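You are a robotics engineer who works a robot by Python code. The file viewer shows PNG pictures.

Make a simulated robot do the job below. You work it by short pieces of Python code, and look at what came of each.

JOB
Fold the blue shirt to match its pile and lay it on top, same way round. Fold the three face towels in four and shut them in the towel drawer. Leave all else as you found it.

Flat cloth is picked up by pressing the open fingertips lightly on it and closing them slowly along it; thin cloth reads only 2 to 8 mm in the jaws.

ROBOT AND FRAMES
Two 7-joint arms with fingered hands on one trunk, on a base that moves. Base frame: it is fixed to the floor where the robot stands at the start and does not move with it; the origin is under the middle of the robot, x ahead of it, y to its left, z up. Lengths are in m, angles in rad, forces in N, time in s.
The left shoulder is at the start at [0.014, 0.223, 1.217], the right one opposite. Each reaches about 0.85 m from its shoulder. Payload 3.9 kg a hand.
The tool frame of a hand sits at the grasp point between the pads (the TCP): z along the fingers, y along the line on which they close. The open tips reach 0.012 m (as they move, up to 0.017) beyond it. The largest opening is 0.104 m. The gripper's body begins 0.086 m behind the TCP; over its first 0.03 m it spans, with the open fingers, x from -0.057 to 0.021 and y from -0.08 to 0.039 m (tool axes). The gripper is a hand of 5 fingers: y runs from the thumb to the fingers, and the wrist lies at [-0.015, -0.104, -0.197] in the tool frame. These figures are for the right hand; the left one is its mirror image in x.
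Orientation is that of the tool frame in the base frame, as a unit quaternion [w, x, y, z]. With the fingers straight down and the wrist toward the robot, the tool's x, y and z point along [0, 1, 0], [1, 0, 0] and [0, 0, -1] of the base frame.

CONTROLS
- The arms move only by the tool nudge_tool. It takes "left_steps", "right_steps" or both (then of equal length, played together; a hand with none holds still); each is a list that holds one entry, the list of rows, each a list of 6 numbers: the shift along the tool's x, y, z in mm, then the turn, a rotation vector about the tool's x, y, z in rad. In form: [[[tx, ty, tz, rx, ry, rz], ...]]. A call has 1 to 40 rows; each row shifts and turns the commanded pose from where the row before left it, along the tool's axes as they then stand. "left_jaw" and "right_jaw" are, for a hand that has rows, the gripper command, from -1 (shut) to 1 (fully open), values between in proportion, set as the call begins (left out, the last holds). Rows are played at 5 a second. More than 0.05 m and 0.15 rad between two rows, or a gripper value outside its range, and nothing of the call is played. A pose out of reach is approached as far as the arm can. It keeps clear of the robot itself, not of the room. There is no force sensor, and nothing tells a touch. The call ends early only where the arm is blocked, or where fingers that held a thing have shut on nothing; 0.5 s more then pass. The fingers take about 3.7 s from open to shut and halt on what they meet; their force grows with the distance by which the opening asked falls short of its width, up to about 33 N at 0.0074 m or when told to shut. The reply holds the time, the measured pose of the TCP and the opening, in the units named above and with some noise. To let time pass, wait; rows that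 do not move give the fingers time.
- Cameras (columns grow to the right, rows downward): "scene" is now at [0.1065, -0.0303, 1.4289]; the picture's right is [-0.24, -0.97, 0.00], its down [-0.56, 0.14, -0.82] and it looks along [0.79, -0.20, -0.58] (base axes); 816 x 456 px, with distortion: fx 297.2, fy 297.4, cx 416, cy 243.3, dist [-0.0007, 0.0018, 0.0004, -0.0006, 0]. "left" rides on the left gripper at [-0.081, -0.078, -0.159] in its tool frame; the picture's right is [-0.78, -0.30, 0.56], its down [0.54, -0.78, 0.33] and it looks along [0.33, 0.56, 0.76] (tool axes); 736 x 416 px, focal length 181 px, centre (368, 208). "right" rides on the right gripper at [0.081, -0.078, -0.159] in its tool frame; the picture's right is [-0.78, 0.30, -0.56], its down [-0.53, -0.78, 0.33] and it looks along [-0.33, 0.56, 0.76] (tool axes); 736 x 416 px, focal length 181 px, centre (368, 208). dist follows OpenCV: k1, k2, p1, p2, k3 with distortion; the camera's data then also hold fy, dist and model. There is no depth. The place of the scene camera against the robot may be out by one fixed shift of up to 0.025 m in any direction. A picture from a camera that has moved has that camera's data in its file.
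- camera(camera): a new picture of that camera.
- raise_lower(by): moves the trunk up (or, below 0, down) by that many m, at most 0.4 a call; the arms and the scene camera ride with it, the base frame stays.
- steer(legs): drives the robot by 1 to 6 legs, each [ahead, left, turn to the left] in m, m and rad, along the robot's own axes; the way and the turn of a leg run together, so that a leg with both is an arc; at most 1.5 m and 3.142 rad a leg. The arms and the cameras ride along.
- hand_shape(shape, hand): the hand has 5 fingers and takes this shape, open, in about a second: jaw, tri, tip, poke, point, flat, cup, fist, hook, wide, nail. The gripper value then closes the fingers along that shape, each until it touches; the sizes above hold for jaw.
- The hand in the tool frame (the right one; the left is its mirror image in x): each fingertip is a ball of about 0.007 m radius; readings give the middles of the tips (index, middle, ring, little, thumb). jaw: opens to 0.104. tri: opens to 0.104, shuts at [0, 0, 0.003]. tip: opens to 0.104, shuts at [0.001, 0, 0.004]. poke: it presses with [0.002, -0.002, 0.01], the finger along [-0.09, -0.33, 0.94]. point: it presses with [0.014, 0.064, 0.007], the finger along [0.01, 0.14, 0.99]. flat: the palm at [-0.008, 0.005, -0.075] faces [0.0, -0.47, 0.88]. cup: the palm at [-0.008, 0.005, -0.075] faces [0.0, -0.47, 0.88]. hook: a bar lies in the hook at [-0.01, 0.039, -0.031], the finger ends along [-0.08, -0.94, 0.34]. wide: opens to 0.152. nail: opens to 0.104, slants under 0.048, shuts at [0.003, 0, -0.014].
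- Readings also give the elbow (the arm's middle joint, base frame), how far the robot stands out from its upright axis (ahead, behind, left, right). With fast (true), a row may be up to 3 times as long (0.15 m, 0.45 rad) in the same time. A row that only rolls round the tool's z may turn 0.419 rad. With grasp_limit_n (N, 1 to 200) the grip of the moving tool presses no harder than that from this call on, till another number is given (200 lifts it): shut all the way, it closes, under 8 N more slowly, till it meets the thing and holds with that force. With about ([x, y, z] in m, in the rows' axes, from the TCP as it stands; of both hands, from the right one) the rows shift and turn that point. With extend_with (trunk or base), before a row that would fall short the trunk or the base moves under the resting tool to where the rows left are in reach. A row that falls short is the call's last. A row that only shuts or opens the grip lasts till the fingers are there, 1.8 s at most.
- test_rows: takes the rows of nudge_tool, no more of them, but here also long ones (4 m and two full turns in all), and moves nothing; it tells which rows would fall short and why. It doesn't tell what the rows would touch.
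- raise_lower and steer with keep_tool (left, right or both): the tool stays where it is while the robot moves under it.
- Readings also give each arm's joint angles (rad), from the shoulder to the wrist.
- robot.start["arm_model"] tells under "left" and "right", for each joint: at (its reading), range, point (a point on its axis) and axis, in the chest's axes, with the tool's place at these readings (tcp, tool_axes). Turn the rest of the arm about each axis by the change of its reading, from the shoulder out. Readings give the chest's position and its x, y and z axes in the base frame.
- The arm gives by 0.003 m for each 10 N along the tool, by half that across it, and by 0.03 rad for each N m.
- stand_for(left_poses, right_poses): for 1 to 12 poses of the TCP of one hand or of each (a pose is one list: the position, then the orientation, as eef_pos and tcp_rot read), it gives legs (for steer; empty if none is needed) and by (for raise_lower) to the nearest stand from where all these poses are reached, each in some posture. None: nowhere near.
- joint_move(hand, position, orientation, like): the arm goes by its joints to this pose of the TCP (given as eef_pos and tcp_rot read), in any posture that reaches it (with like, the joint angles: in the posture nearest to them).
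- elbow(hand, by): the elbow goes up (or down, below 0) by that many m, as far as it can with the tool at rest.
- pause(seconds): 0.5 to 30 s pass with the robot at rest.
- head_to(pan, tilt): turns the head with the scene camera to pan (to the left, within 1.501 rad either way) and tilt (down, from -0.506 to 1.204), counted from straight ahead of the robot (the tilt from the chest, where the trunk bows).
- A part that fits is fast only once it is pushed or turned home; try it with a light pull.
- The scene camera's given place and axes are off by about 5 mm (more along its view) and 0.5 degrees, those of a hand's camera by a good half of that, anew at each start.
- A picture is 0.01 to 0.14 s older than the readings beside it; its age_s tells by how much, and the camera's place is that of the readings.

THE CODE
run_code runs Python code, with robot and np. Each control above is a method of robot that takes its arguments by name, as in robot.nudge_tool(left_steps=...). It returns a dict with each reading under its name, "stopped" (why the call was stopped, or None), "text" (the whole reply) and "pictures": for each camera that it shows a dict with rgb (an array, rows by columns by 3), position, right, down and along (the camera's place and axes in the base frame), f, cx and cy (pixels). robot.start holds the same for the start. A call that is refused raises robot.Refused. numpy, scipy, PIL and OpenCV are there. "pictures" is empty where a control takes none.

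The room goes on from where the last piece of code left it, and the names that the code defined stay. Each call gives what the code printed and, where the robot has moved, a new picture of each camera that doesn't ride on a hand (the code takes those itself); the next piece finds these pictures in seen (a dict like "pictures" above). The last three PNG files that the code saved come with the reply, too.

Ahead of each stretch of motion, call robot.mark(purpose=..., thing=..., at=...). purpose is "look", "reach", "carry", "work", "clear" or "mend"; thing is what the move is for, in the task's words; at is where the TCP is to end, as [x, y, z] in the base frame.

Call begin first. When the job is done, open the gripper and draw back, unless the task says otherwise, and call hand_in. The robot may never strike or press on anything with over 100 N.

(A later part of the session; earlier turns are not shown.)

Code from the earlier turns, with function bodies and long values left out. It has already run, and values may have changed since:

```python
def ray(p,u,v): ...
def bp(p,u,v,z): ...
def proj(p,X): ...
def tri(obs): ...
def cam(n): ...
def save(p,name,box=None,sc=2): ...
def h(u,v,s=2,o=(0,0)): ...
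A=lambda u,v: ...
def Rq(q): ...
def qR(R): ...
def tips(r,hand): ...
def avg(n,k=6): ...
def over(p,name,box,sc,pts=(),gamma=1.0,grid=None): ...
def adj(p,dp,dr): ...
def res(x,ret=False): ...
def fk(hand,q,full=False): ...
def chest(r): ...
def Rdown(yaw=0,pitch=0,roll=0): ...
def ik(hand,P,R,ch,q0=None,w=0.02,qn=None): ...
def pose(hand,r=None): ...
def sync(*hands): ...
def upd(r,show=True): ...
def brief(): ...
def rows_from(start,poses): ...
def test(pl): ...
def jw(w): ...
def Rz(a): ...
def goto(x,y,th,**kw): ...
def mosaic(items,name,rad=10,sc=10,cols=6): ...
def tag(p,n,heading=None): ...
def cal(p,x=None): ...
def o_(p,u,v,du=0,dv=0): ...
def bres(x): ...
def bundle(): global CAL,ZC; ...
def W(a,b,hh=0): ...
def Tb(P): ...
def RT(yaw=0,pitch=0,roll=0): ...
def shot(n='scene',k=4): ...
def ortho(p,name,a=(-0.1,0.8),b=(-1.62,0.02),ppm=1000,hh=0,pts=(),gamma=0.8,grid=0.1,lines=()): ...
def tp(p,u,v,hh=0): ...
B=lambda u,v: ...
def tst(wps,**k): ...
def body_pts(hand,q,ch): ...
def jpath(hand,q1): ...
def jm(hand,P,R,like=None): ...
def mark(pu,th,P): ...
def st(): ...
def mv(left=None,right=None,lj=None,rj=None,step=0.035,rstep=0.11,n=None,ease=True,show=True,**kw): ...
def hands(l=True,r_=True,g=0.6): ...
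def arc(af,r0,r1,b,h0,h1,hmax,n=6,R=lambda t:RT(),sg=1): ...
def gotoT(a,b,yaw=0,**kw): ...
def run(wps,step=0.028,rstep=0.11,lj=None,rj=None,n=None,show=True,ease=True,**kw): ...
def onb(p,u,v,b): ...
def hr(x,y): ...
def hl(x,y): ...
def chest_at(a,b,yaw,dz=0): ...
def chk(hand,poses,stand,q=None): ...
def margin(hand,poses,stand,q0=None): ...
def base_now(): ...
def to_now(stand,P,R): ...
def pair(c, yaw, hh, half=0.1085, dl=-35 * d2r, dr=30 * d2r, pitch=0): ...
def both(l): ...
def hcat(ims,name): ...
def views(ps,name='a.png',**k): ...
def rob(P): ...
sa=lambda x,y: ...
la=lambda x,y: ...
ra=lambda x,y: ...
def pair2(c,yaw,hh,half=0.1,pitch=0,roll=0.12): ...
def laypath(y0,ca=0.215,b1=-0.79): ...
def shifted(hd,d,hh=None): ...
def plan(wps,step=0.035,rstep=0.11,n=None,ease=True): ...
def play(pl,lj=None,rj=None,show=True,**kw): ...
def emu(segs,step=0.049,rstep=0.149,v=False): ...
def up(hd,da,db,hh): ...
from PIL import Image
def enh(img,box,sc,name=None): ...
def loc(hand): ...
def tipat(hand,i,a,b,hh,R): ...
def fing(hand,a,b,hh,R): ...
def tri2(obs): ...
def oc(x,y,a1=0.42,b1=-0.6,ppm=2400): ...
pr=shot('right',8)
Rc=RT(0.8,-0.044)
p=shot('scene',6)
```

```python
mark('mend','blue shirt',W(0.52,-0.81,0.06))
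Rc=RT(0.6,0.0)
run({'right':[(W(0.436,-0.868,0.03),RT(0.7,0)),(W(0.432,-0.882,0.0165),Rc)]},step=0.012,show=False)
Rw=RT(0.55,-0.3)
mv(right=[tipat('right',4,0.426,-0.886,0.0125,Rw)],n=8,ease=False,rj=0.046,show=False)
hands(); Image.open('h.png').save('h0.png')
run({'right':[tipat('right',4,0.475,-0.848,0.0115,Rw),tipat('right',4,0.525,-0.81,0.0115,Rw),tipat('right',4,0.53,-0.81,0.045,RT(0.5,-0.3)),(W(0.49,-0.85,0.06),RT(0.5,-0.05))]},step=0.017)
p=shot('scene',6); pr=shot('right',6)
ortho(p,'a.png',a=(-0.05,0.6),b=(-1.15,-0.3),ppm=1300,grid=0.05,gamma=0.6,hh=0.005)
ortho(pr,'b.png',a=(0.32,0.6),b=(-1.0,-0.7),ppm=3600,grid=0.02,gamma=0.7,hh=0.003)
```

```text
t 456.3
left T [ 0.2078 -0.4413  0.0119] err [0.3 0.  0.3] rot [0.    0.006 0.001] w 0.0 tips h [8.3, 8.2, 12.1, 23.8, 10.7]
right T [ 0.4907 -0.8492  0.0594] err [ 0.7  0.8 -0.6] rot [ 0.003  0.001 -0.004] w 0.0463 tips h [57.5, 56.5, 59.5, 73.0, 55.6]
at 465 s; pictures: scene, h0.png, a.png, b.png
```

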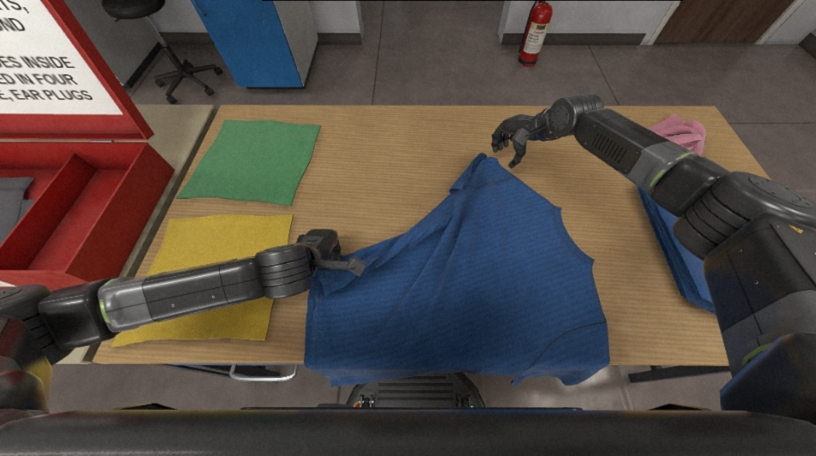

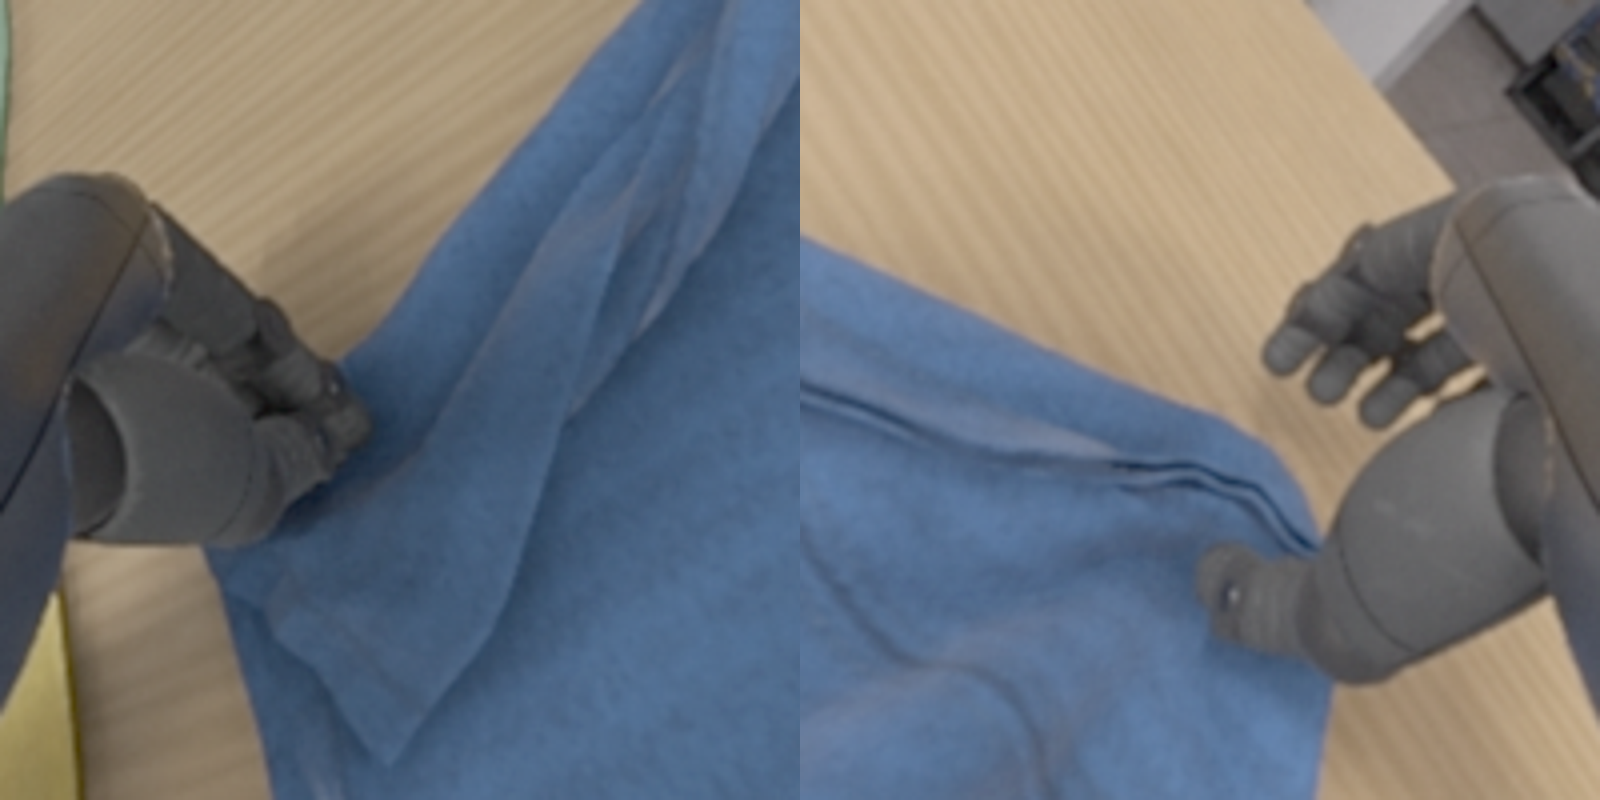

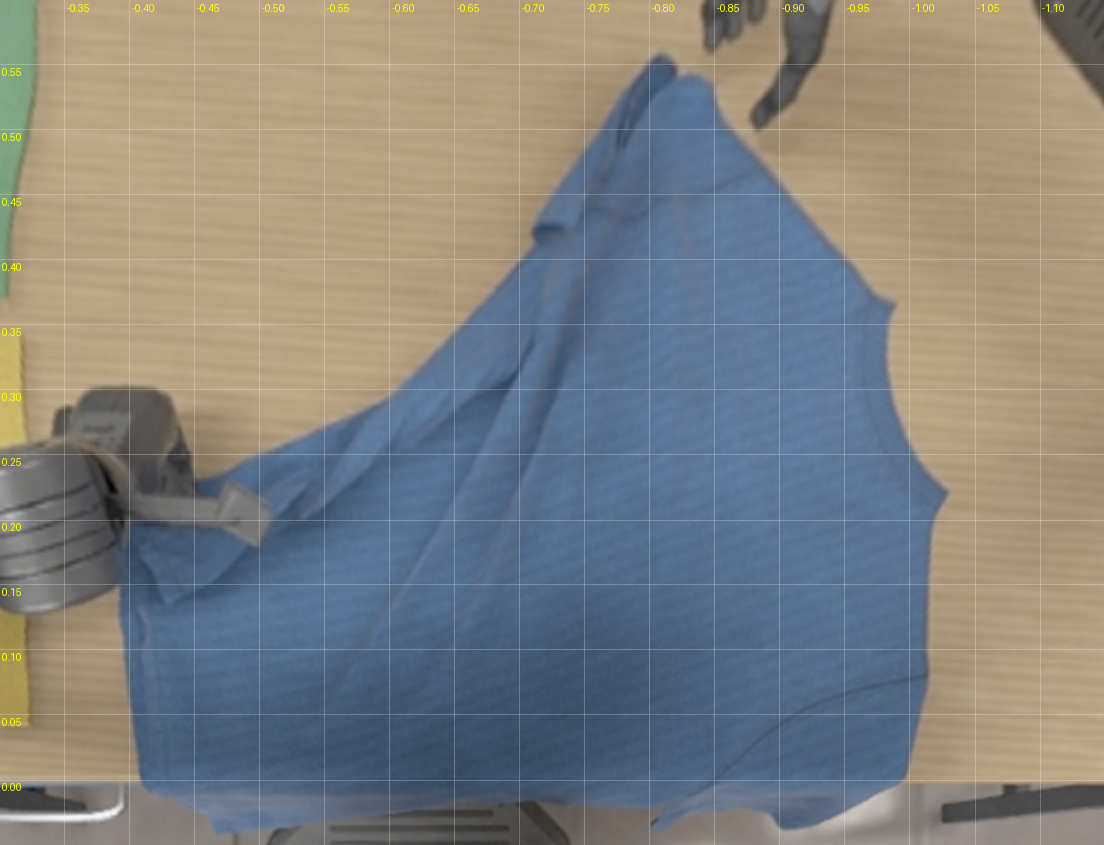

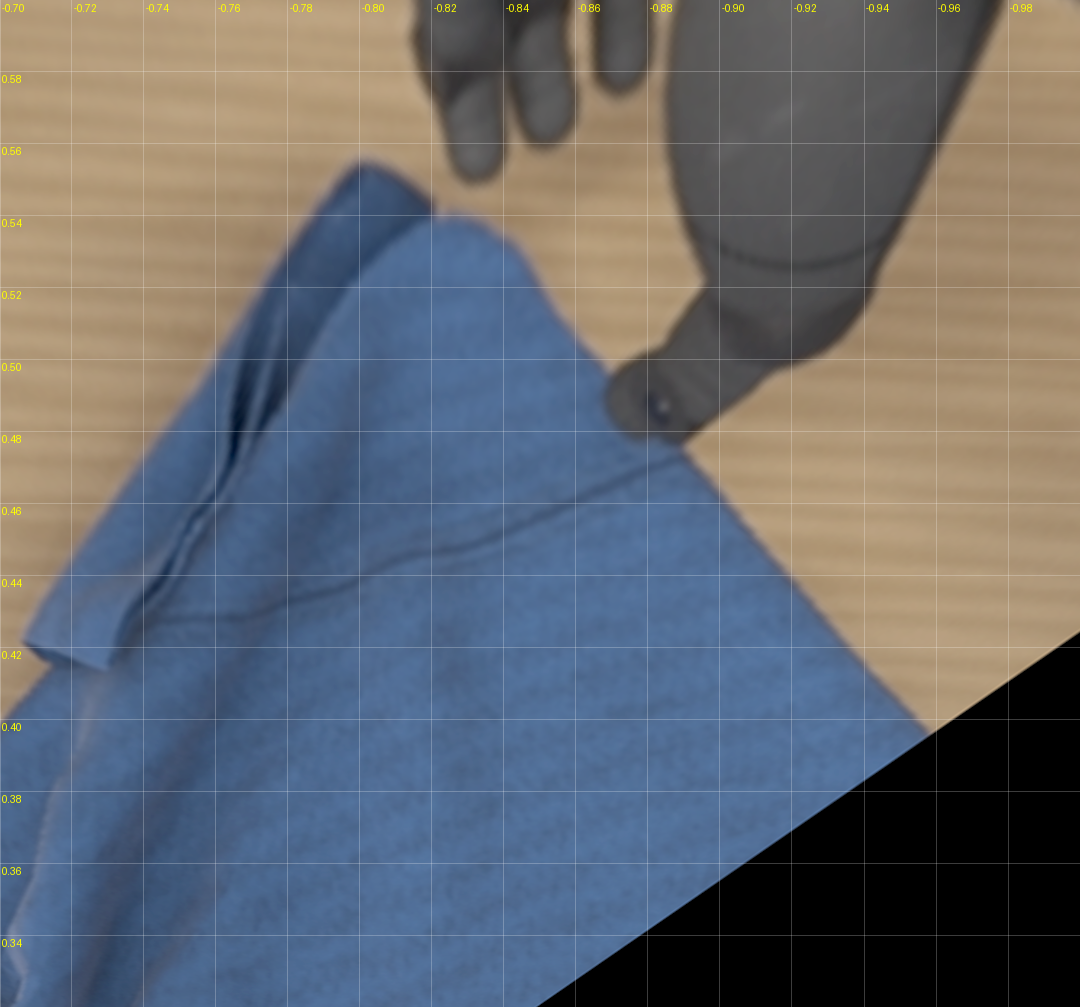

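```python
Rc=RT(0.6,-0.15)
mark('reach','blue shirt',W(0.521,-0.808,0.016))
run({'right':[(W(0.515,-0.815,0.05),Rc),(W(0.521,-0.808,0.016),Rc)]},step=0.015,rj=0.054)
hands(); Image.open('h.png').save('h0.png')
mv(right=[(W(0.519,-0.809,0.016),Rc)],left=[(W(0.2075,-0.441,0.0098),RT(0,0))],n=9,ease=False,rj=0,show=False)
hands()
wl=[(W(0.33,-0.445,0.0098),RT(0,0)),(W(0.4515,-0.45,0.0098),RT(0,0))]
wr=[(W(0.553,-0.876,0.025),RT(0.45,-0.3)),(W(0.575,-0.92,0.03),RT(0.25,-0.4))]
print(emu([((-0.1562,-0.6177,0.0),{'left':wl,'right':wr})]))
```

```text
t 468.6
left T [ 0.2078 -0.4412  0.0119] err [0.3 0.1 0.3] rot [0.    0.006 0.001] w 0.0 tips h [8.3, 8.2, 12.1, 23.8, 10.7]
right T [ 0.5219 -0.8083  0.0162] err [ 0.9 -0.3  0.2] rot [0.002 0.001 0.001] w 0.0533 tips h [16.7, 17.0, 19.6, 33.8, 8.2]
(5, 'every row is in reach')
at 484 s; pictures: scene, h0.png, h.png
```

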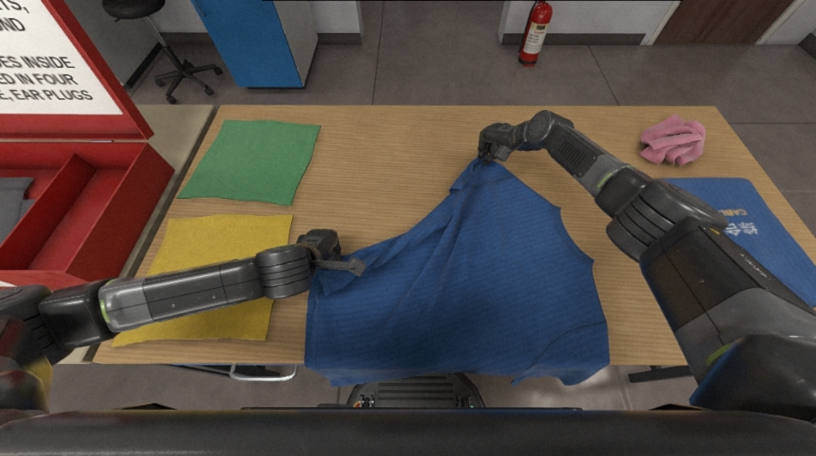

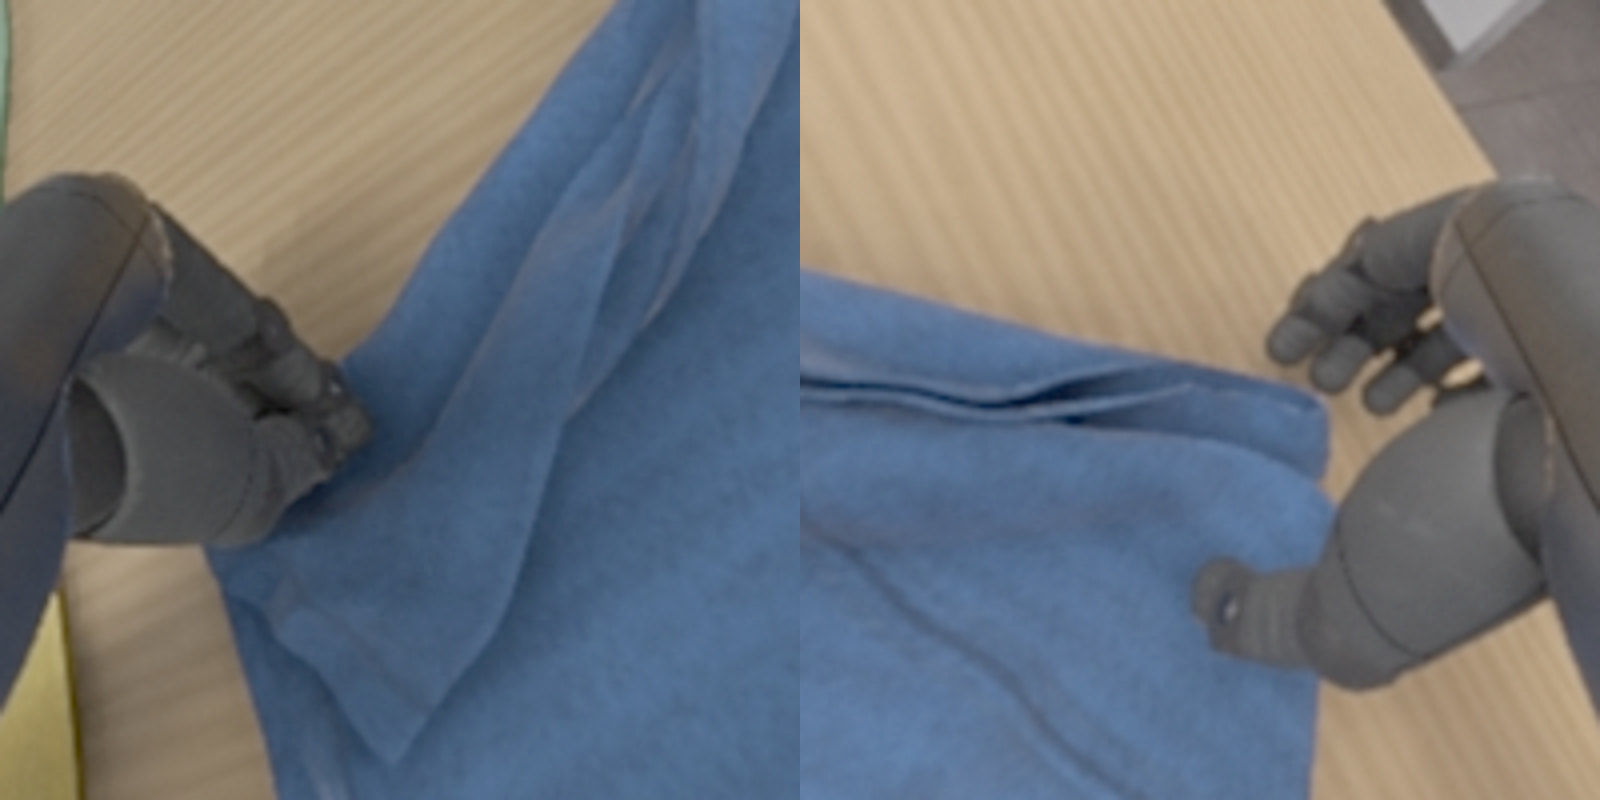

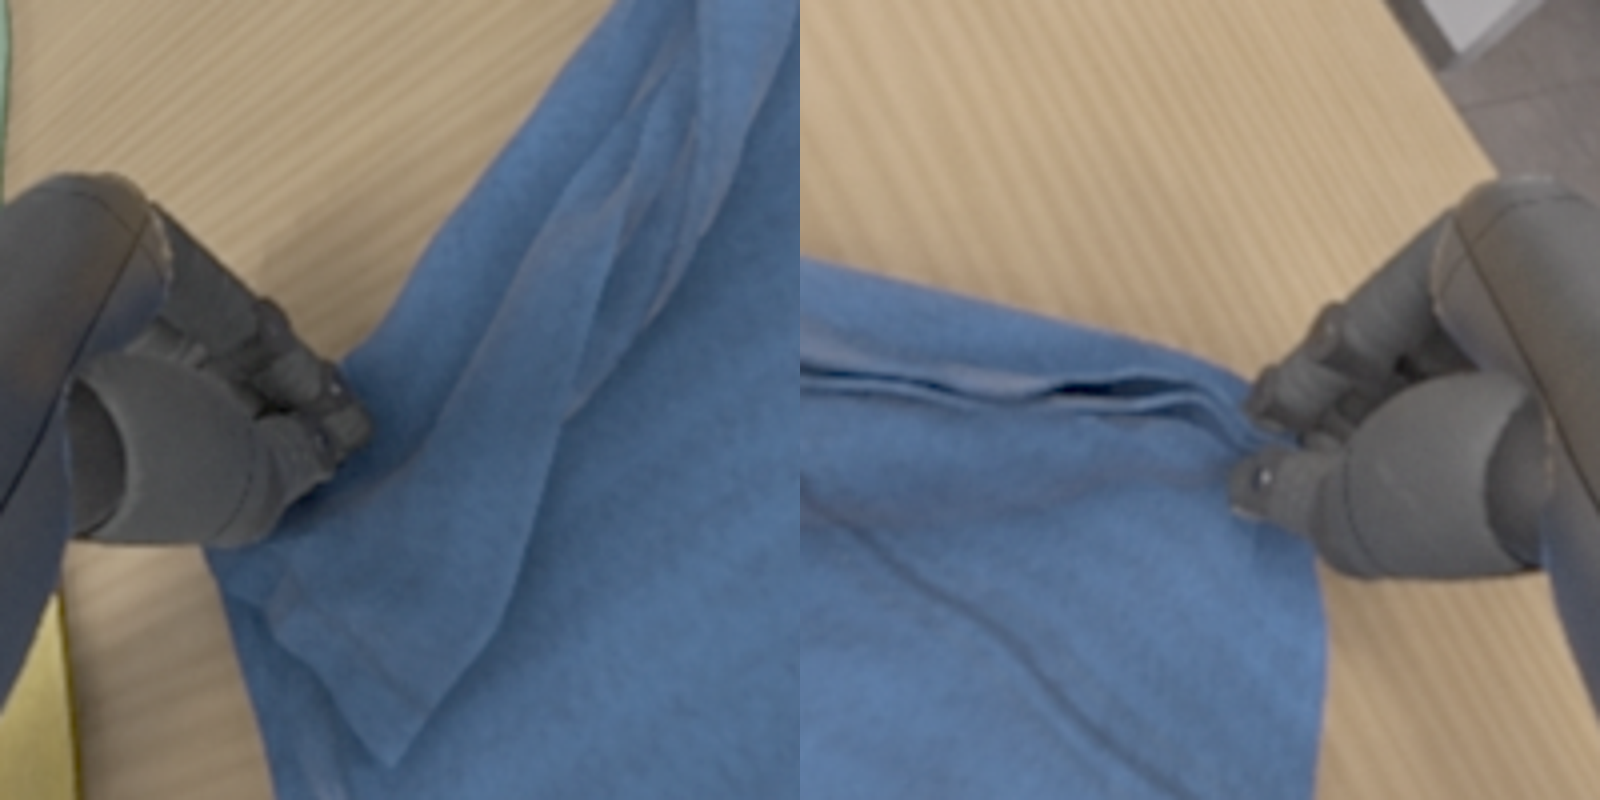

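```python
mark('work','blue shirt',wr[-1][0])
run({'left':wl,'right':wr},step=0.02)
p=shot('scene',6)
ortho(p,'a.png',a=(-0.05,0.65),b=(-1.15,-0.3),ppm=1300,grid=0.05,gamma=0.6,hh=0.003)
hands()
```

```text
t 489.6
left T [ 0.4516 -0.45    0.0113] err [ 0.1 -0.   1.5] rot [ 0.001 -0.004  0.001] w 0.0 tips h [7.7, 7.6, 11.5, 23.2, 9.9]
right T [ 0.5762 -0.92    0.0298] err [ 1.2  0.  -0.2] rot [ 0.001 -0.002 -0.003] w 0.0 tips h [27.4, 26.0, 29.5, 41.5, 23.5]
at 499 s; pictures: scene, a.png, h.png
```

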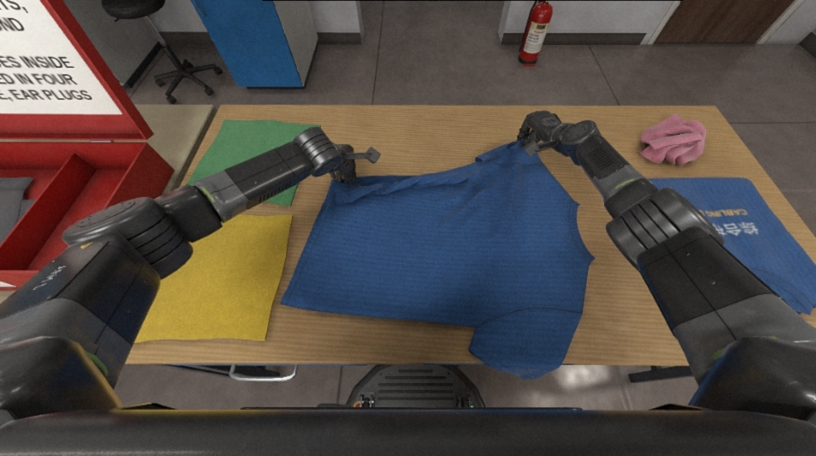

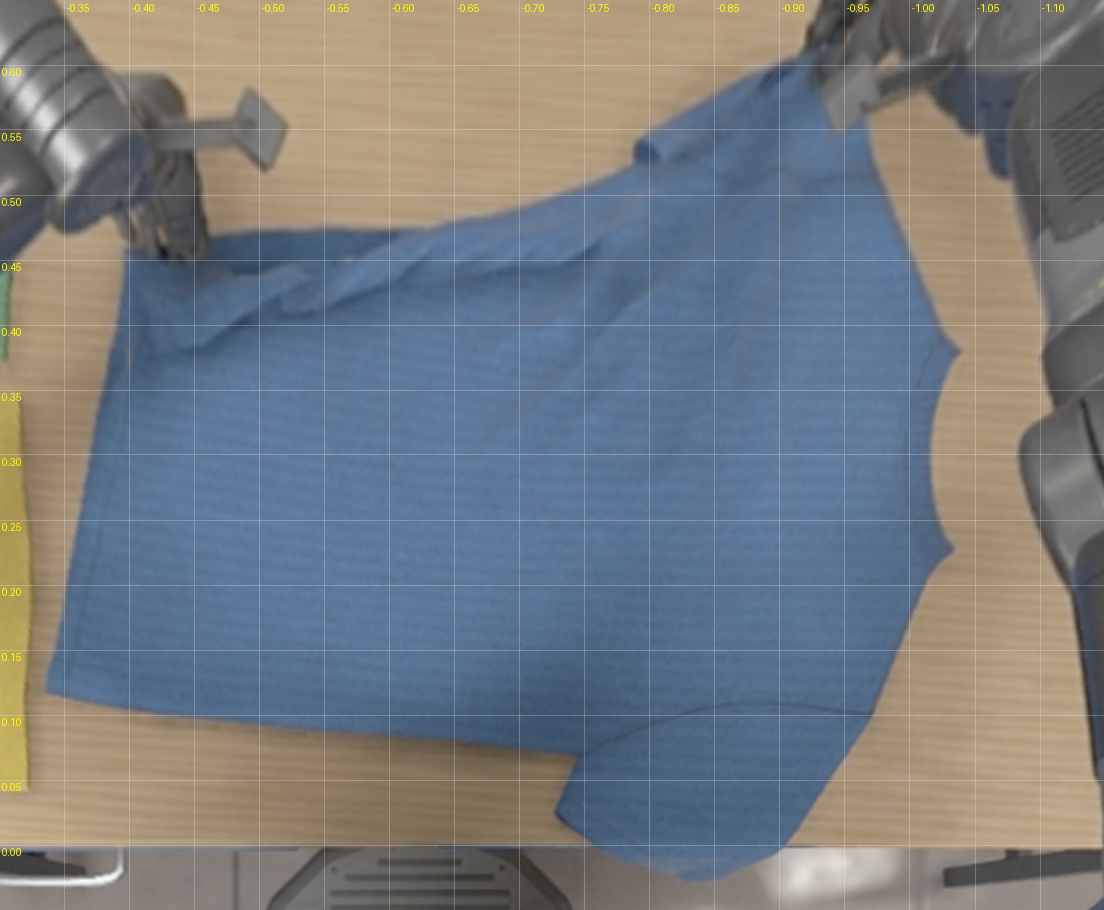

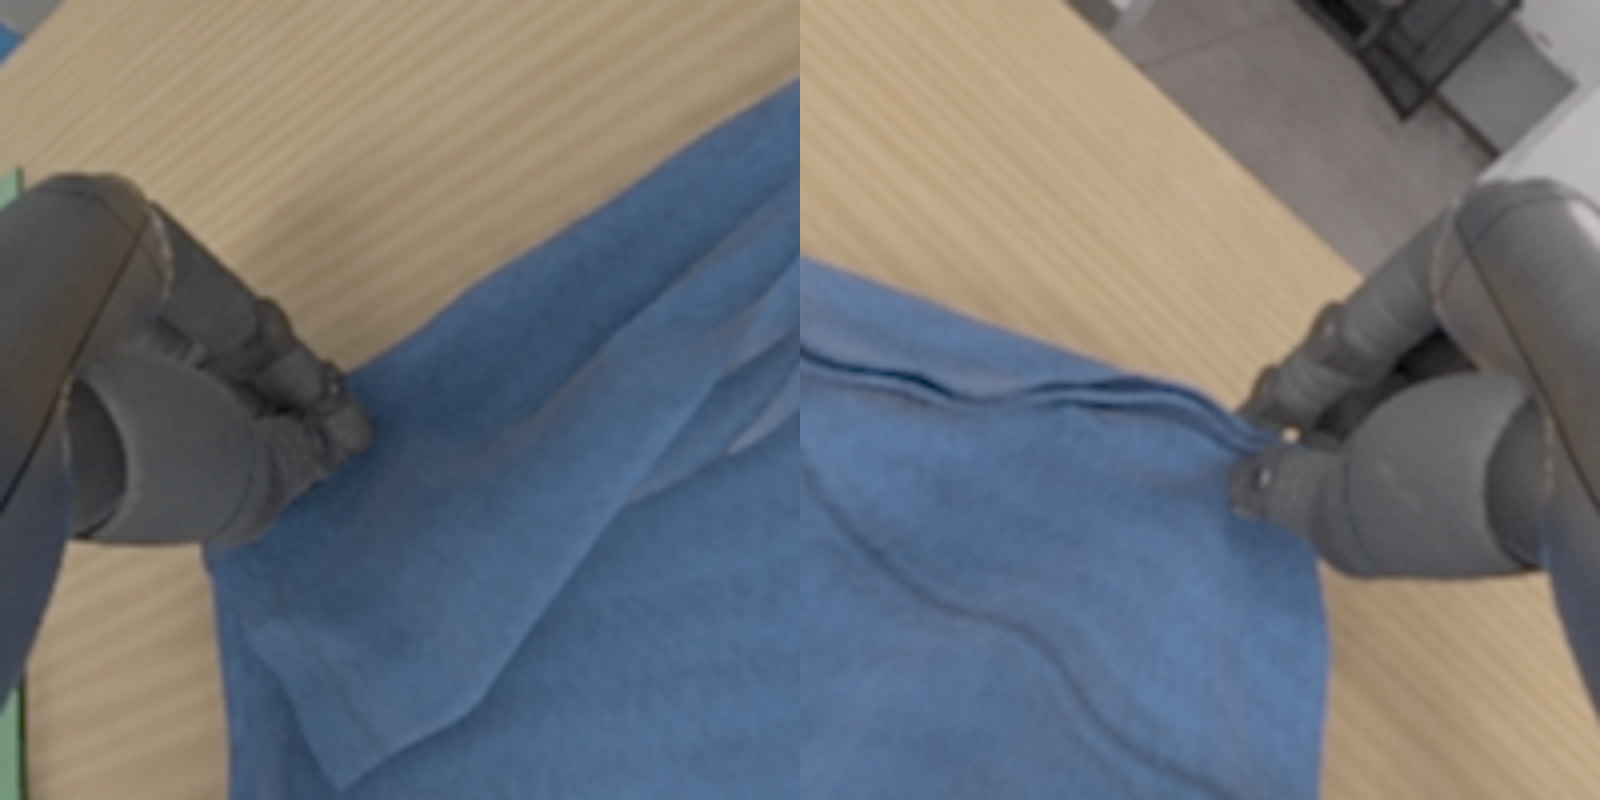

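```python
wr=[(W(0.56,-0.92,0.07),RT(0.2,-0.36)),(W(0.515,-0.918,0.106),RT(0.1,-0.3)),(W(0.464,-0.916,0.116),RT(0.0,-0.25)),(W(0.41,-0.915,0.099),RT(-0.1,-0.25)),(W(0.368,-0.914,0.06),RT(-0.2,-0.28)),(W(0.352,-0.913,0.027),RT(-0.3,-0.33))]
mark('work','blue shirt',wr[-1][0])
run({'right':wr},step=0.022)
p=shot('scene',6); pr=shot('right',6)
ortho(p,'a.png',a=(-0.05,0.65),b=(-1.15,-0.3),ppm=1300,grid=0.05,gamma=0.6,hh=0.004)
hands()
```

```text
t 504.5
left T [ 0.4521 -0.4502  0.0112] err [ 0.6 -0.2  1.4] rot [ 0.001 -0.004  0.003] w 0.0 tips h [7.6, 7.5, 11.4, 23.1, 9.8]
right T [ 0.3534 -0.913   0.0264] err [ 1.4  0.  -0.6] rot [ 0.005 -0.003 -0.003] w 0.0 tips h [23.6, 22.2, 26.0, 38.0, 20.8]
at 518 s; pictures: scene, a.png, h.png
```

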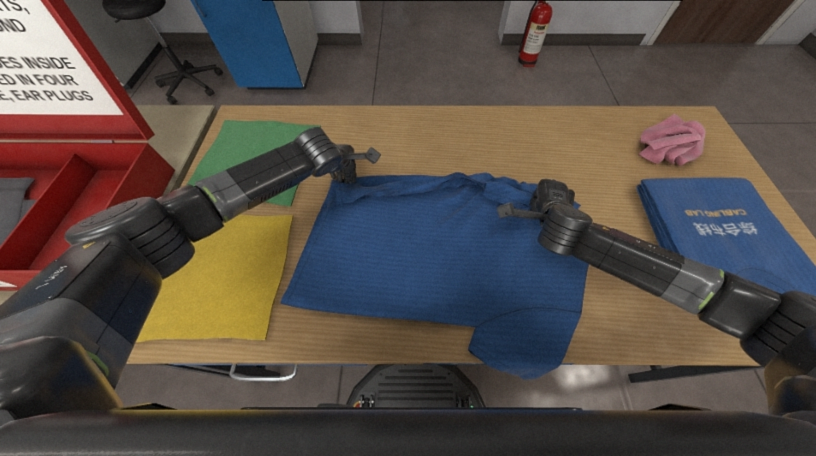

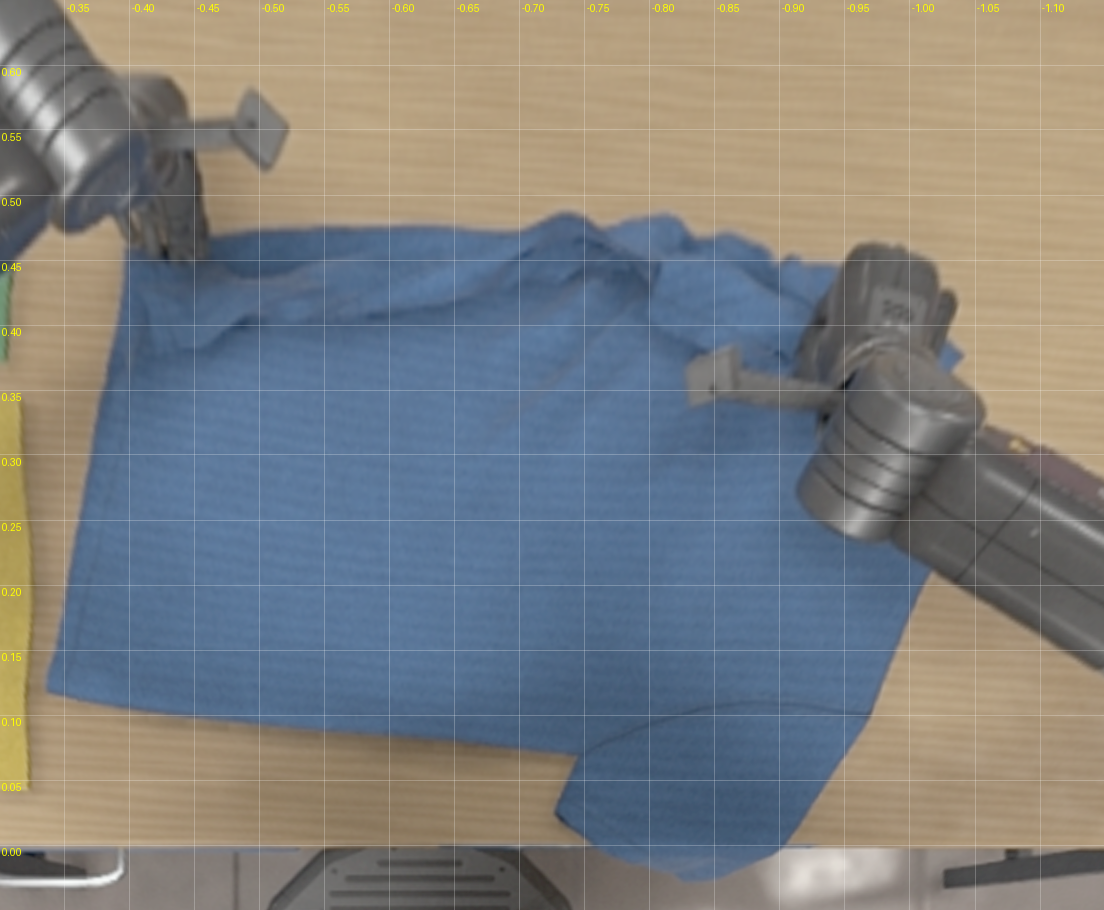

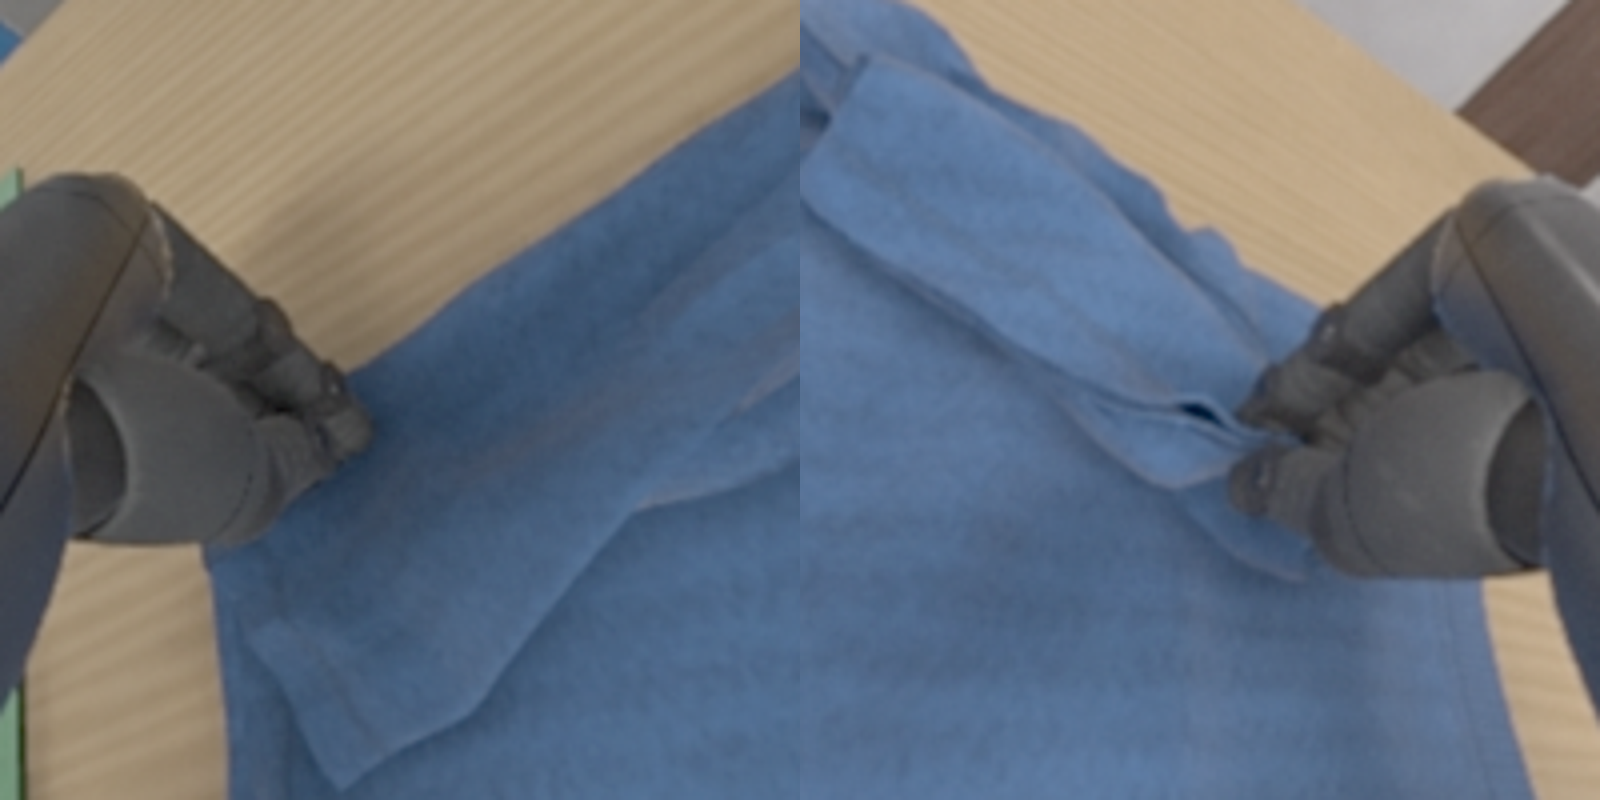

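```python
mark('work','blue shirt',W(0.385,-0.94,0.085))
run({'right':[(W(0.365,-0.925,0.06),RT(-0.25,-0.3)),(W(0.385,-0.94,0.088),RT(-0.2,-0.25))]},step=0.015)
p=shot('scene',6); pr=shot('right',6)
over(p,'a.png',(280,130,640,330),4,gamma=0.7)
hands()
```

```text
t 521.2
left T [ 0.4523 -0.4503  0.0111] err [ 0.8 -0.3  1.3] rot [ 0.003 -0.003  0.003] w 0.0 tips h [7.5, 7.4, 11.4, 23.0, 10.4]
right T [ 0.3863 -0.9401  0.0871] err [ 1.3 -0.1 -0.9] rot [ 0.003 -0.001 -0.003] w 0.0 tips h [83.8, 82.7, 86.9, 98.9, 82.0]
at 534 s; pictures: scene, a.png, h.png
```

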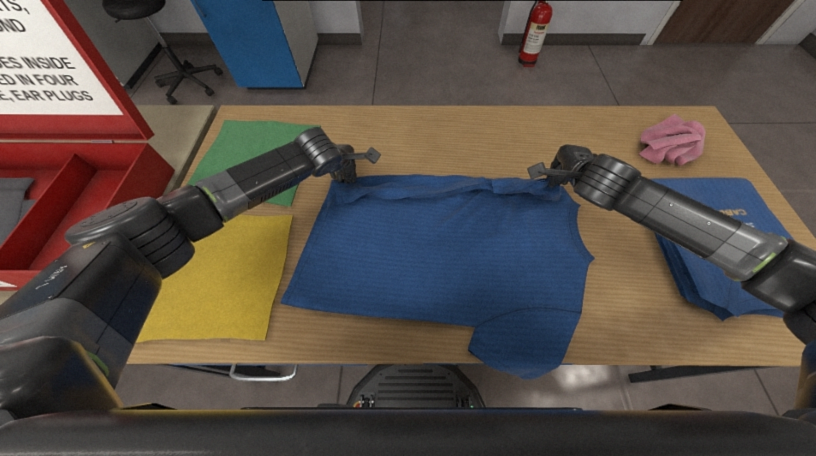

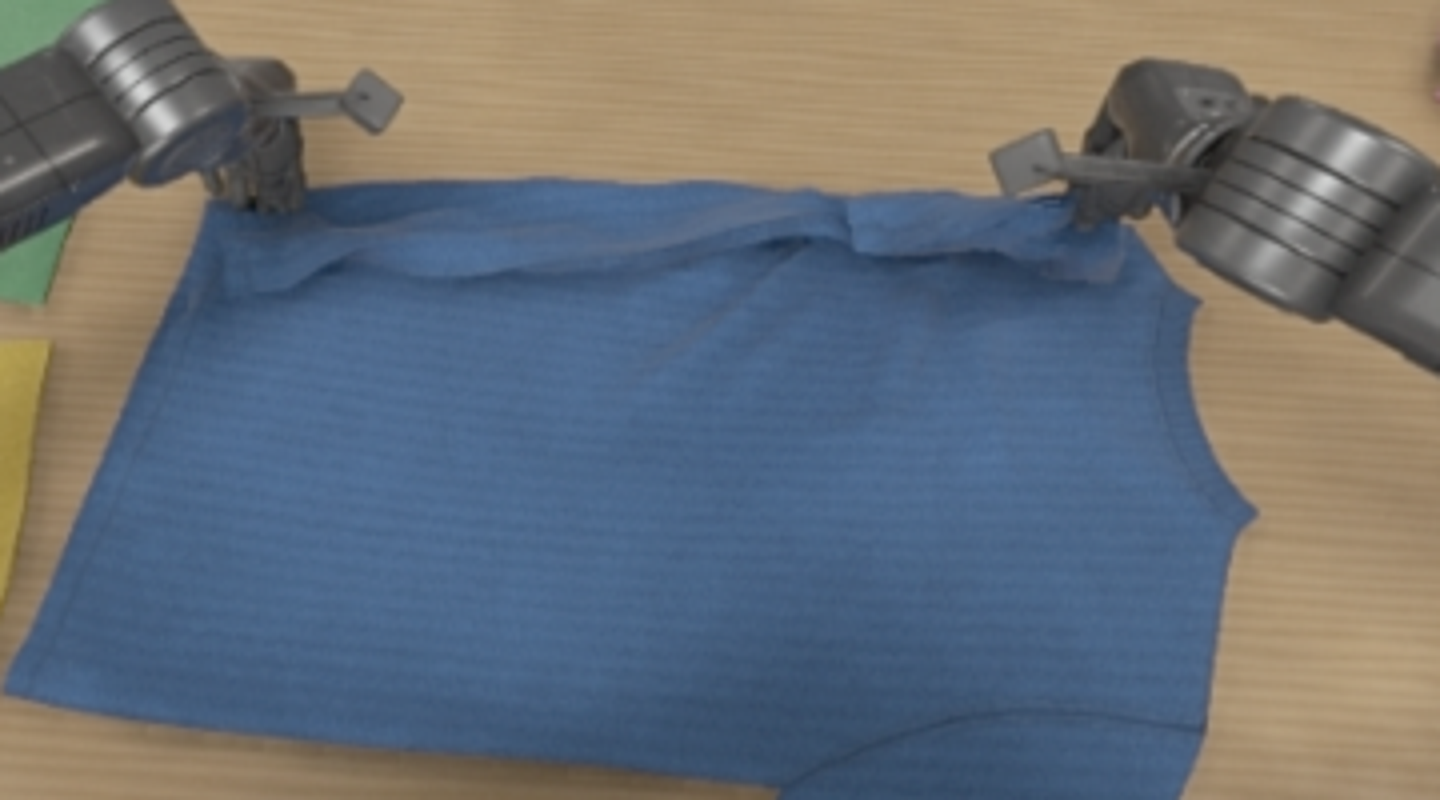

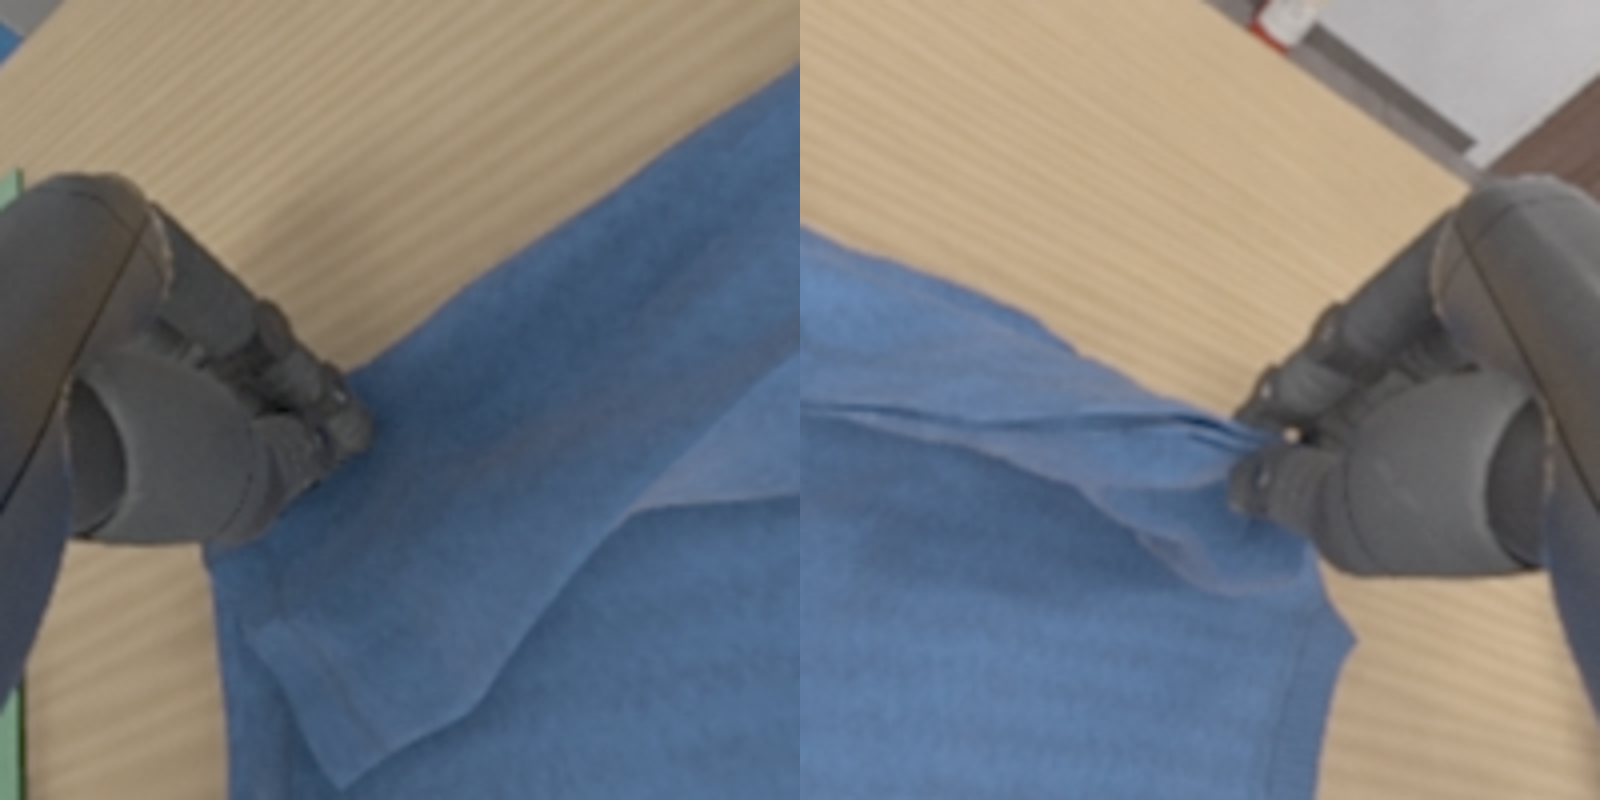

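```python
mark('work','blue shirt',W(0.342,-0.936,0.026))
run({'right':[(W(0.357,-0.938,0.06),RT(-0.15,-0.3)),(W(0.342,-0.936,0.026),RT(-0.1,-0.33))]},step=0.015)
p=shot('scene',6); pr=shot('right',6)
ortho(p,'a.png',a=(0.15,0.6),b=(-1.15,-0.3),ppm=1600,grid=0.05,gamma=0.6,hh=0.004)
hands()
```

```text
t 537.1
left T [ 0.4523 -0.4503  0.0112] err [ 0.8 -0.3  1.4] rot [ 0.003 -0.003  0.003] w 0.0 tips h [7.6, 7.5, 11.5, 23.1, 10.5]
right T [ 0.343  -0.9364  0.0254] err [ 1.  -0.4 -0.6] rot [-0.    -0.002 -0.004] w 0.0 tips h [22.6, 21.3, 25.2, 37.2, 18.7]
at 551 s; pictures: scene, a.png, h.png
```

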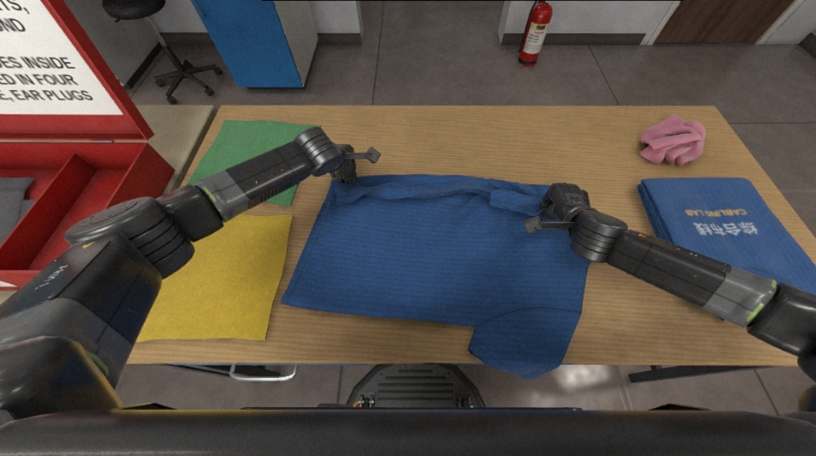

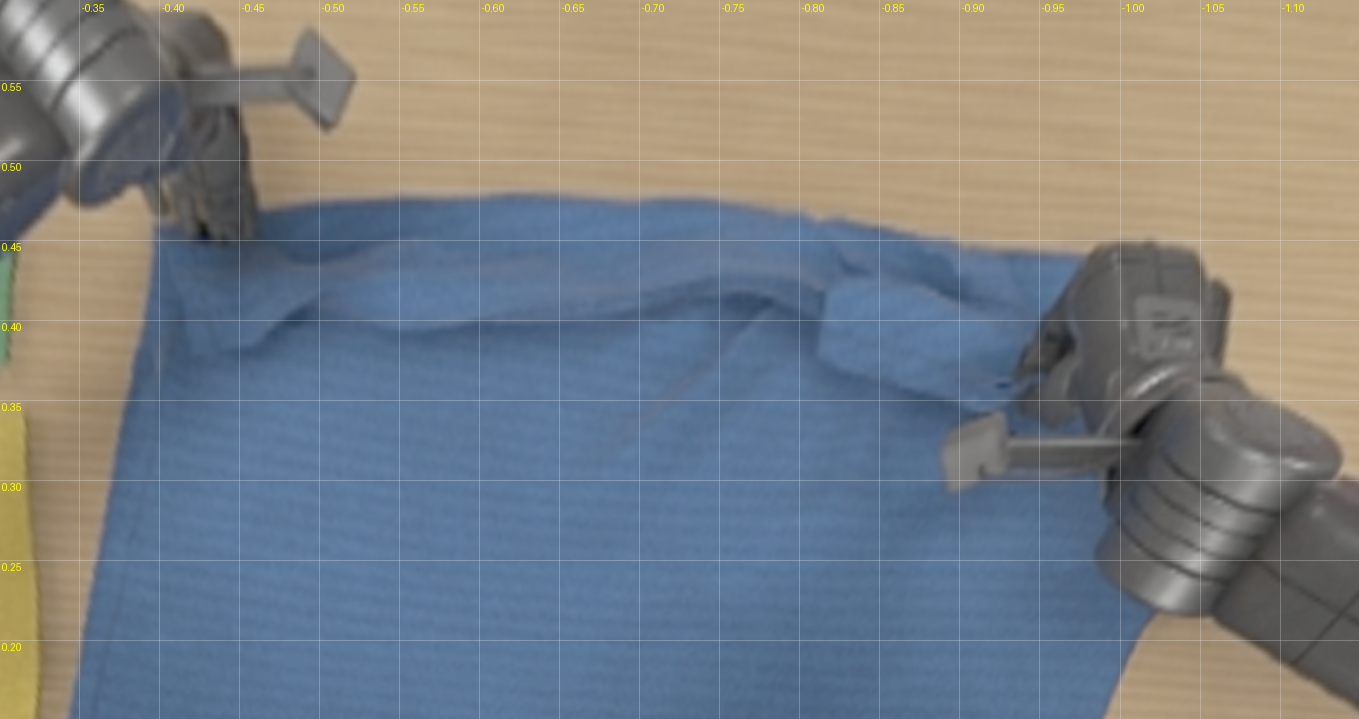

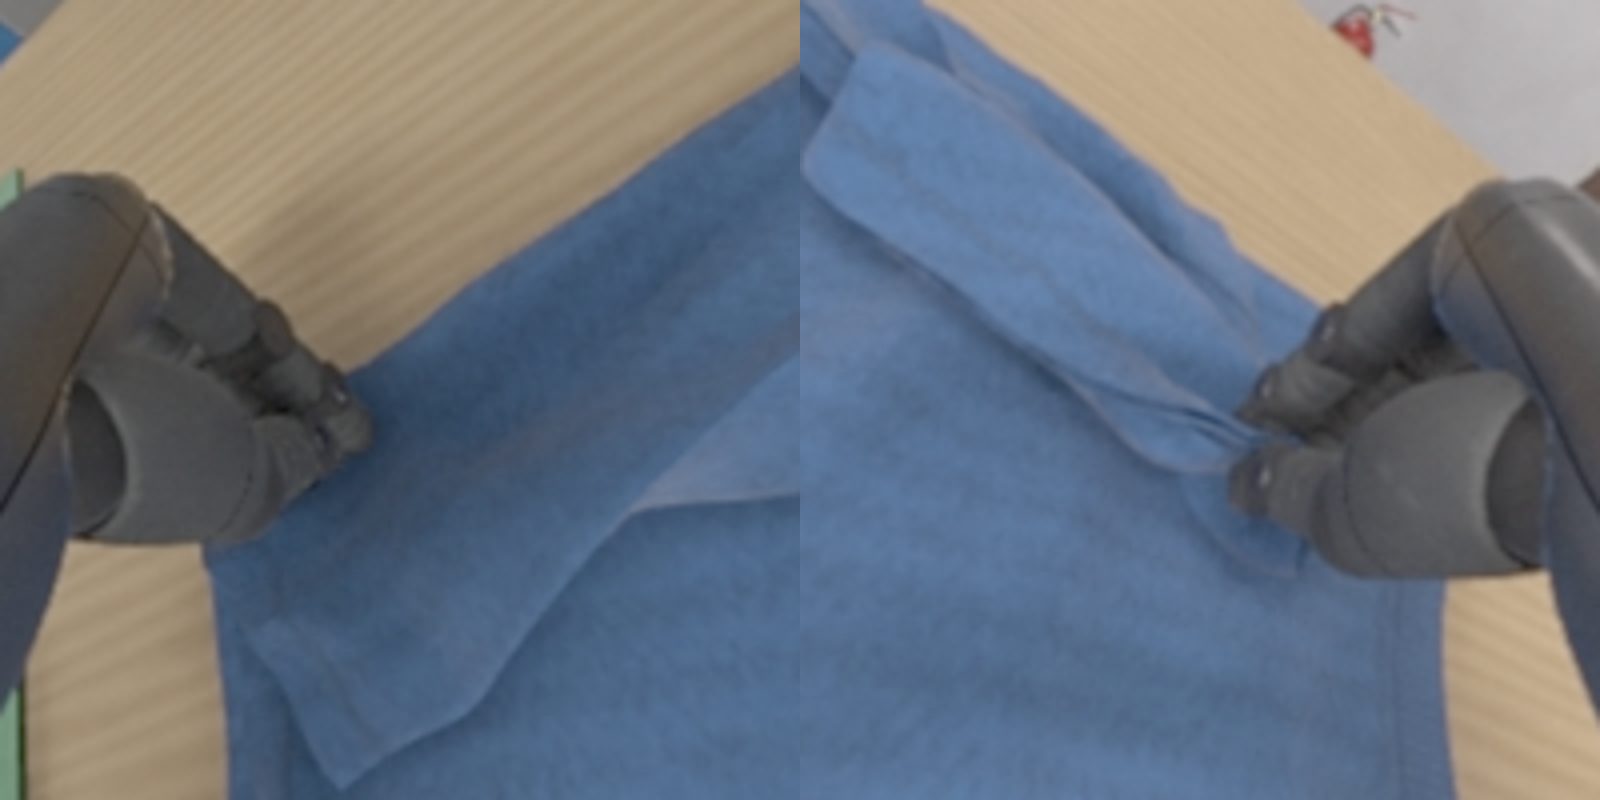

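```python
mark('clear','blue shirt',W(0.33,-0.90,0.08))
mv(right=[(W(0.322,-0.934,0.029),RT(-0.1,-0.2))],n=7,ease=False,rj=0.046,show=False)
run({'left':[(W(0.44,-0.445,0.05),RT(0,0)),(W(0.17,-0.385,0.06),RT(-0.1,0))],'right':[(W(0.325,-0.93,0.06),RT(-0.05,-0.1)),(W(0.35,-0.90,0.085),RT(0,0))]},step=0.035,lj=0.046)
p=shot('scene',8); pr=shot('right',8)
ortho(p,'a.png',a=(-0.05,0.6),b=(-1.15,-0.3),ppm=1400,grid=0.05,gamma=0.6,hh=0.004)
ortho(pr,'b.png',a=(0.25,0.52),b=(-1.06,-0.68),ppm=3400,grid=0.02,gamma=0.7,hh=0.012)
enh(pr['rgb'],(140,100,450,330),5,'c.png');
```

```text
t 557.9
left T [ 0.1702 -0.3856  0.06  ] err [ 0.2 -0.6 -0. ] rot [0.    0.003 0.004] w 0.0458 tips h [55.1, 55.8, 59.2, 72.0, 57.2]
right T [ 0.3515 -0.8993  0.0848] err [ 1.5  0.7 -0.2] rot [-0.    -0.003  0.   ] w 0.0458 tips h [80.9, 81.4, 84.7, 96.7, 81.8]
at 558 s; pictures: scene, a.png, b.png, c.png
```

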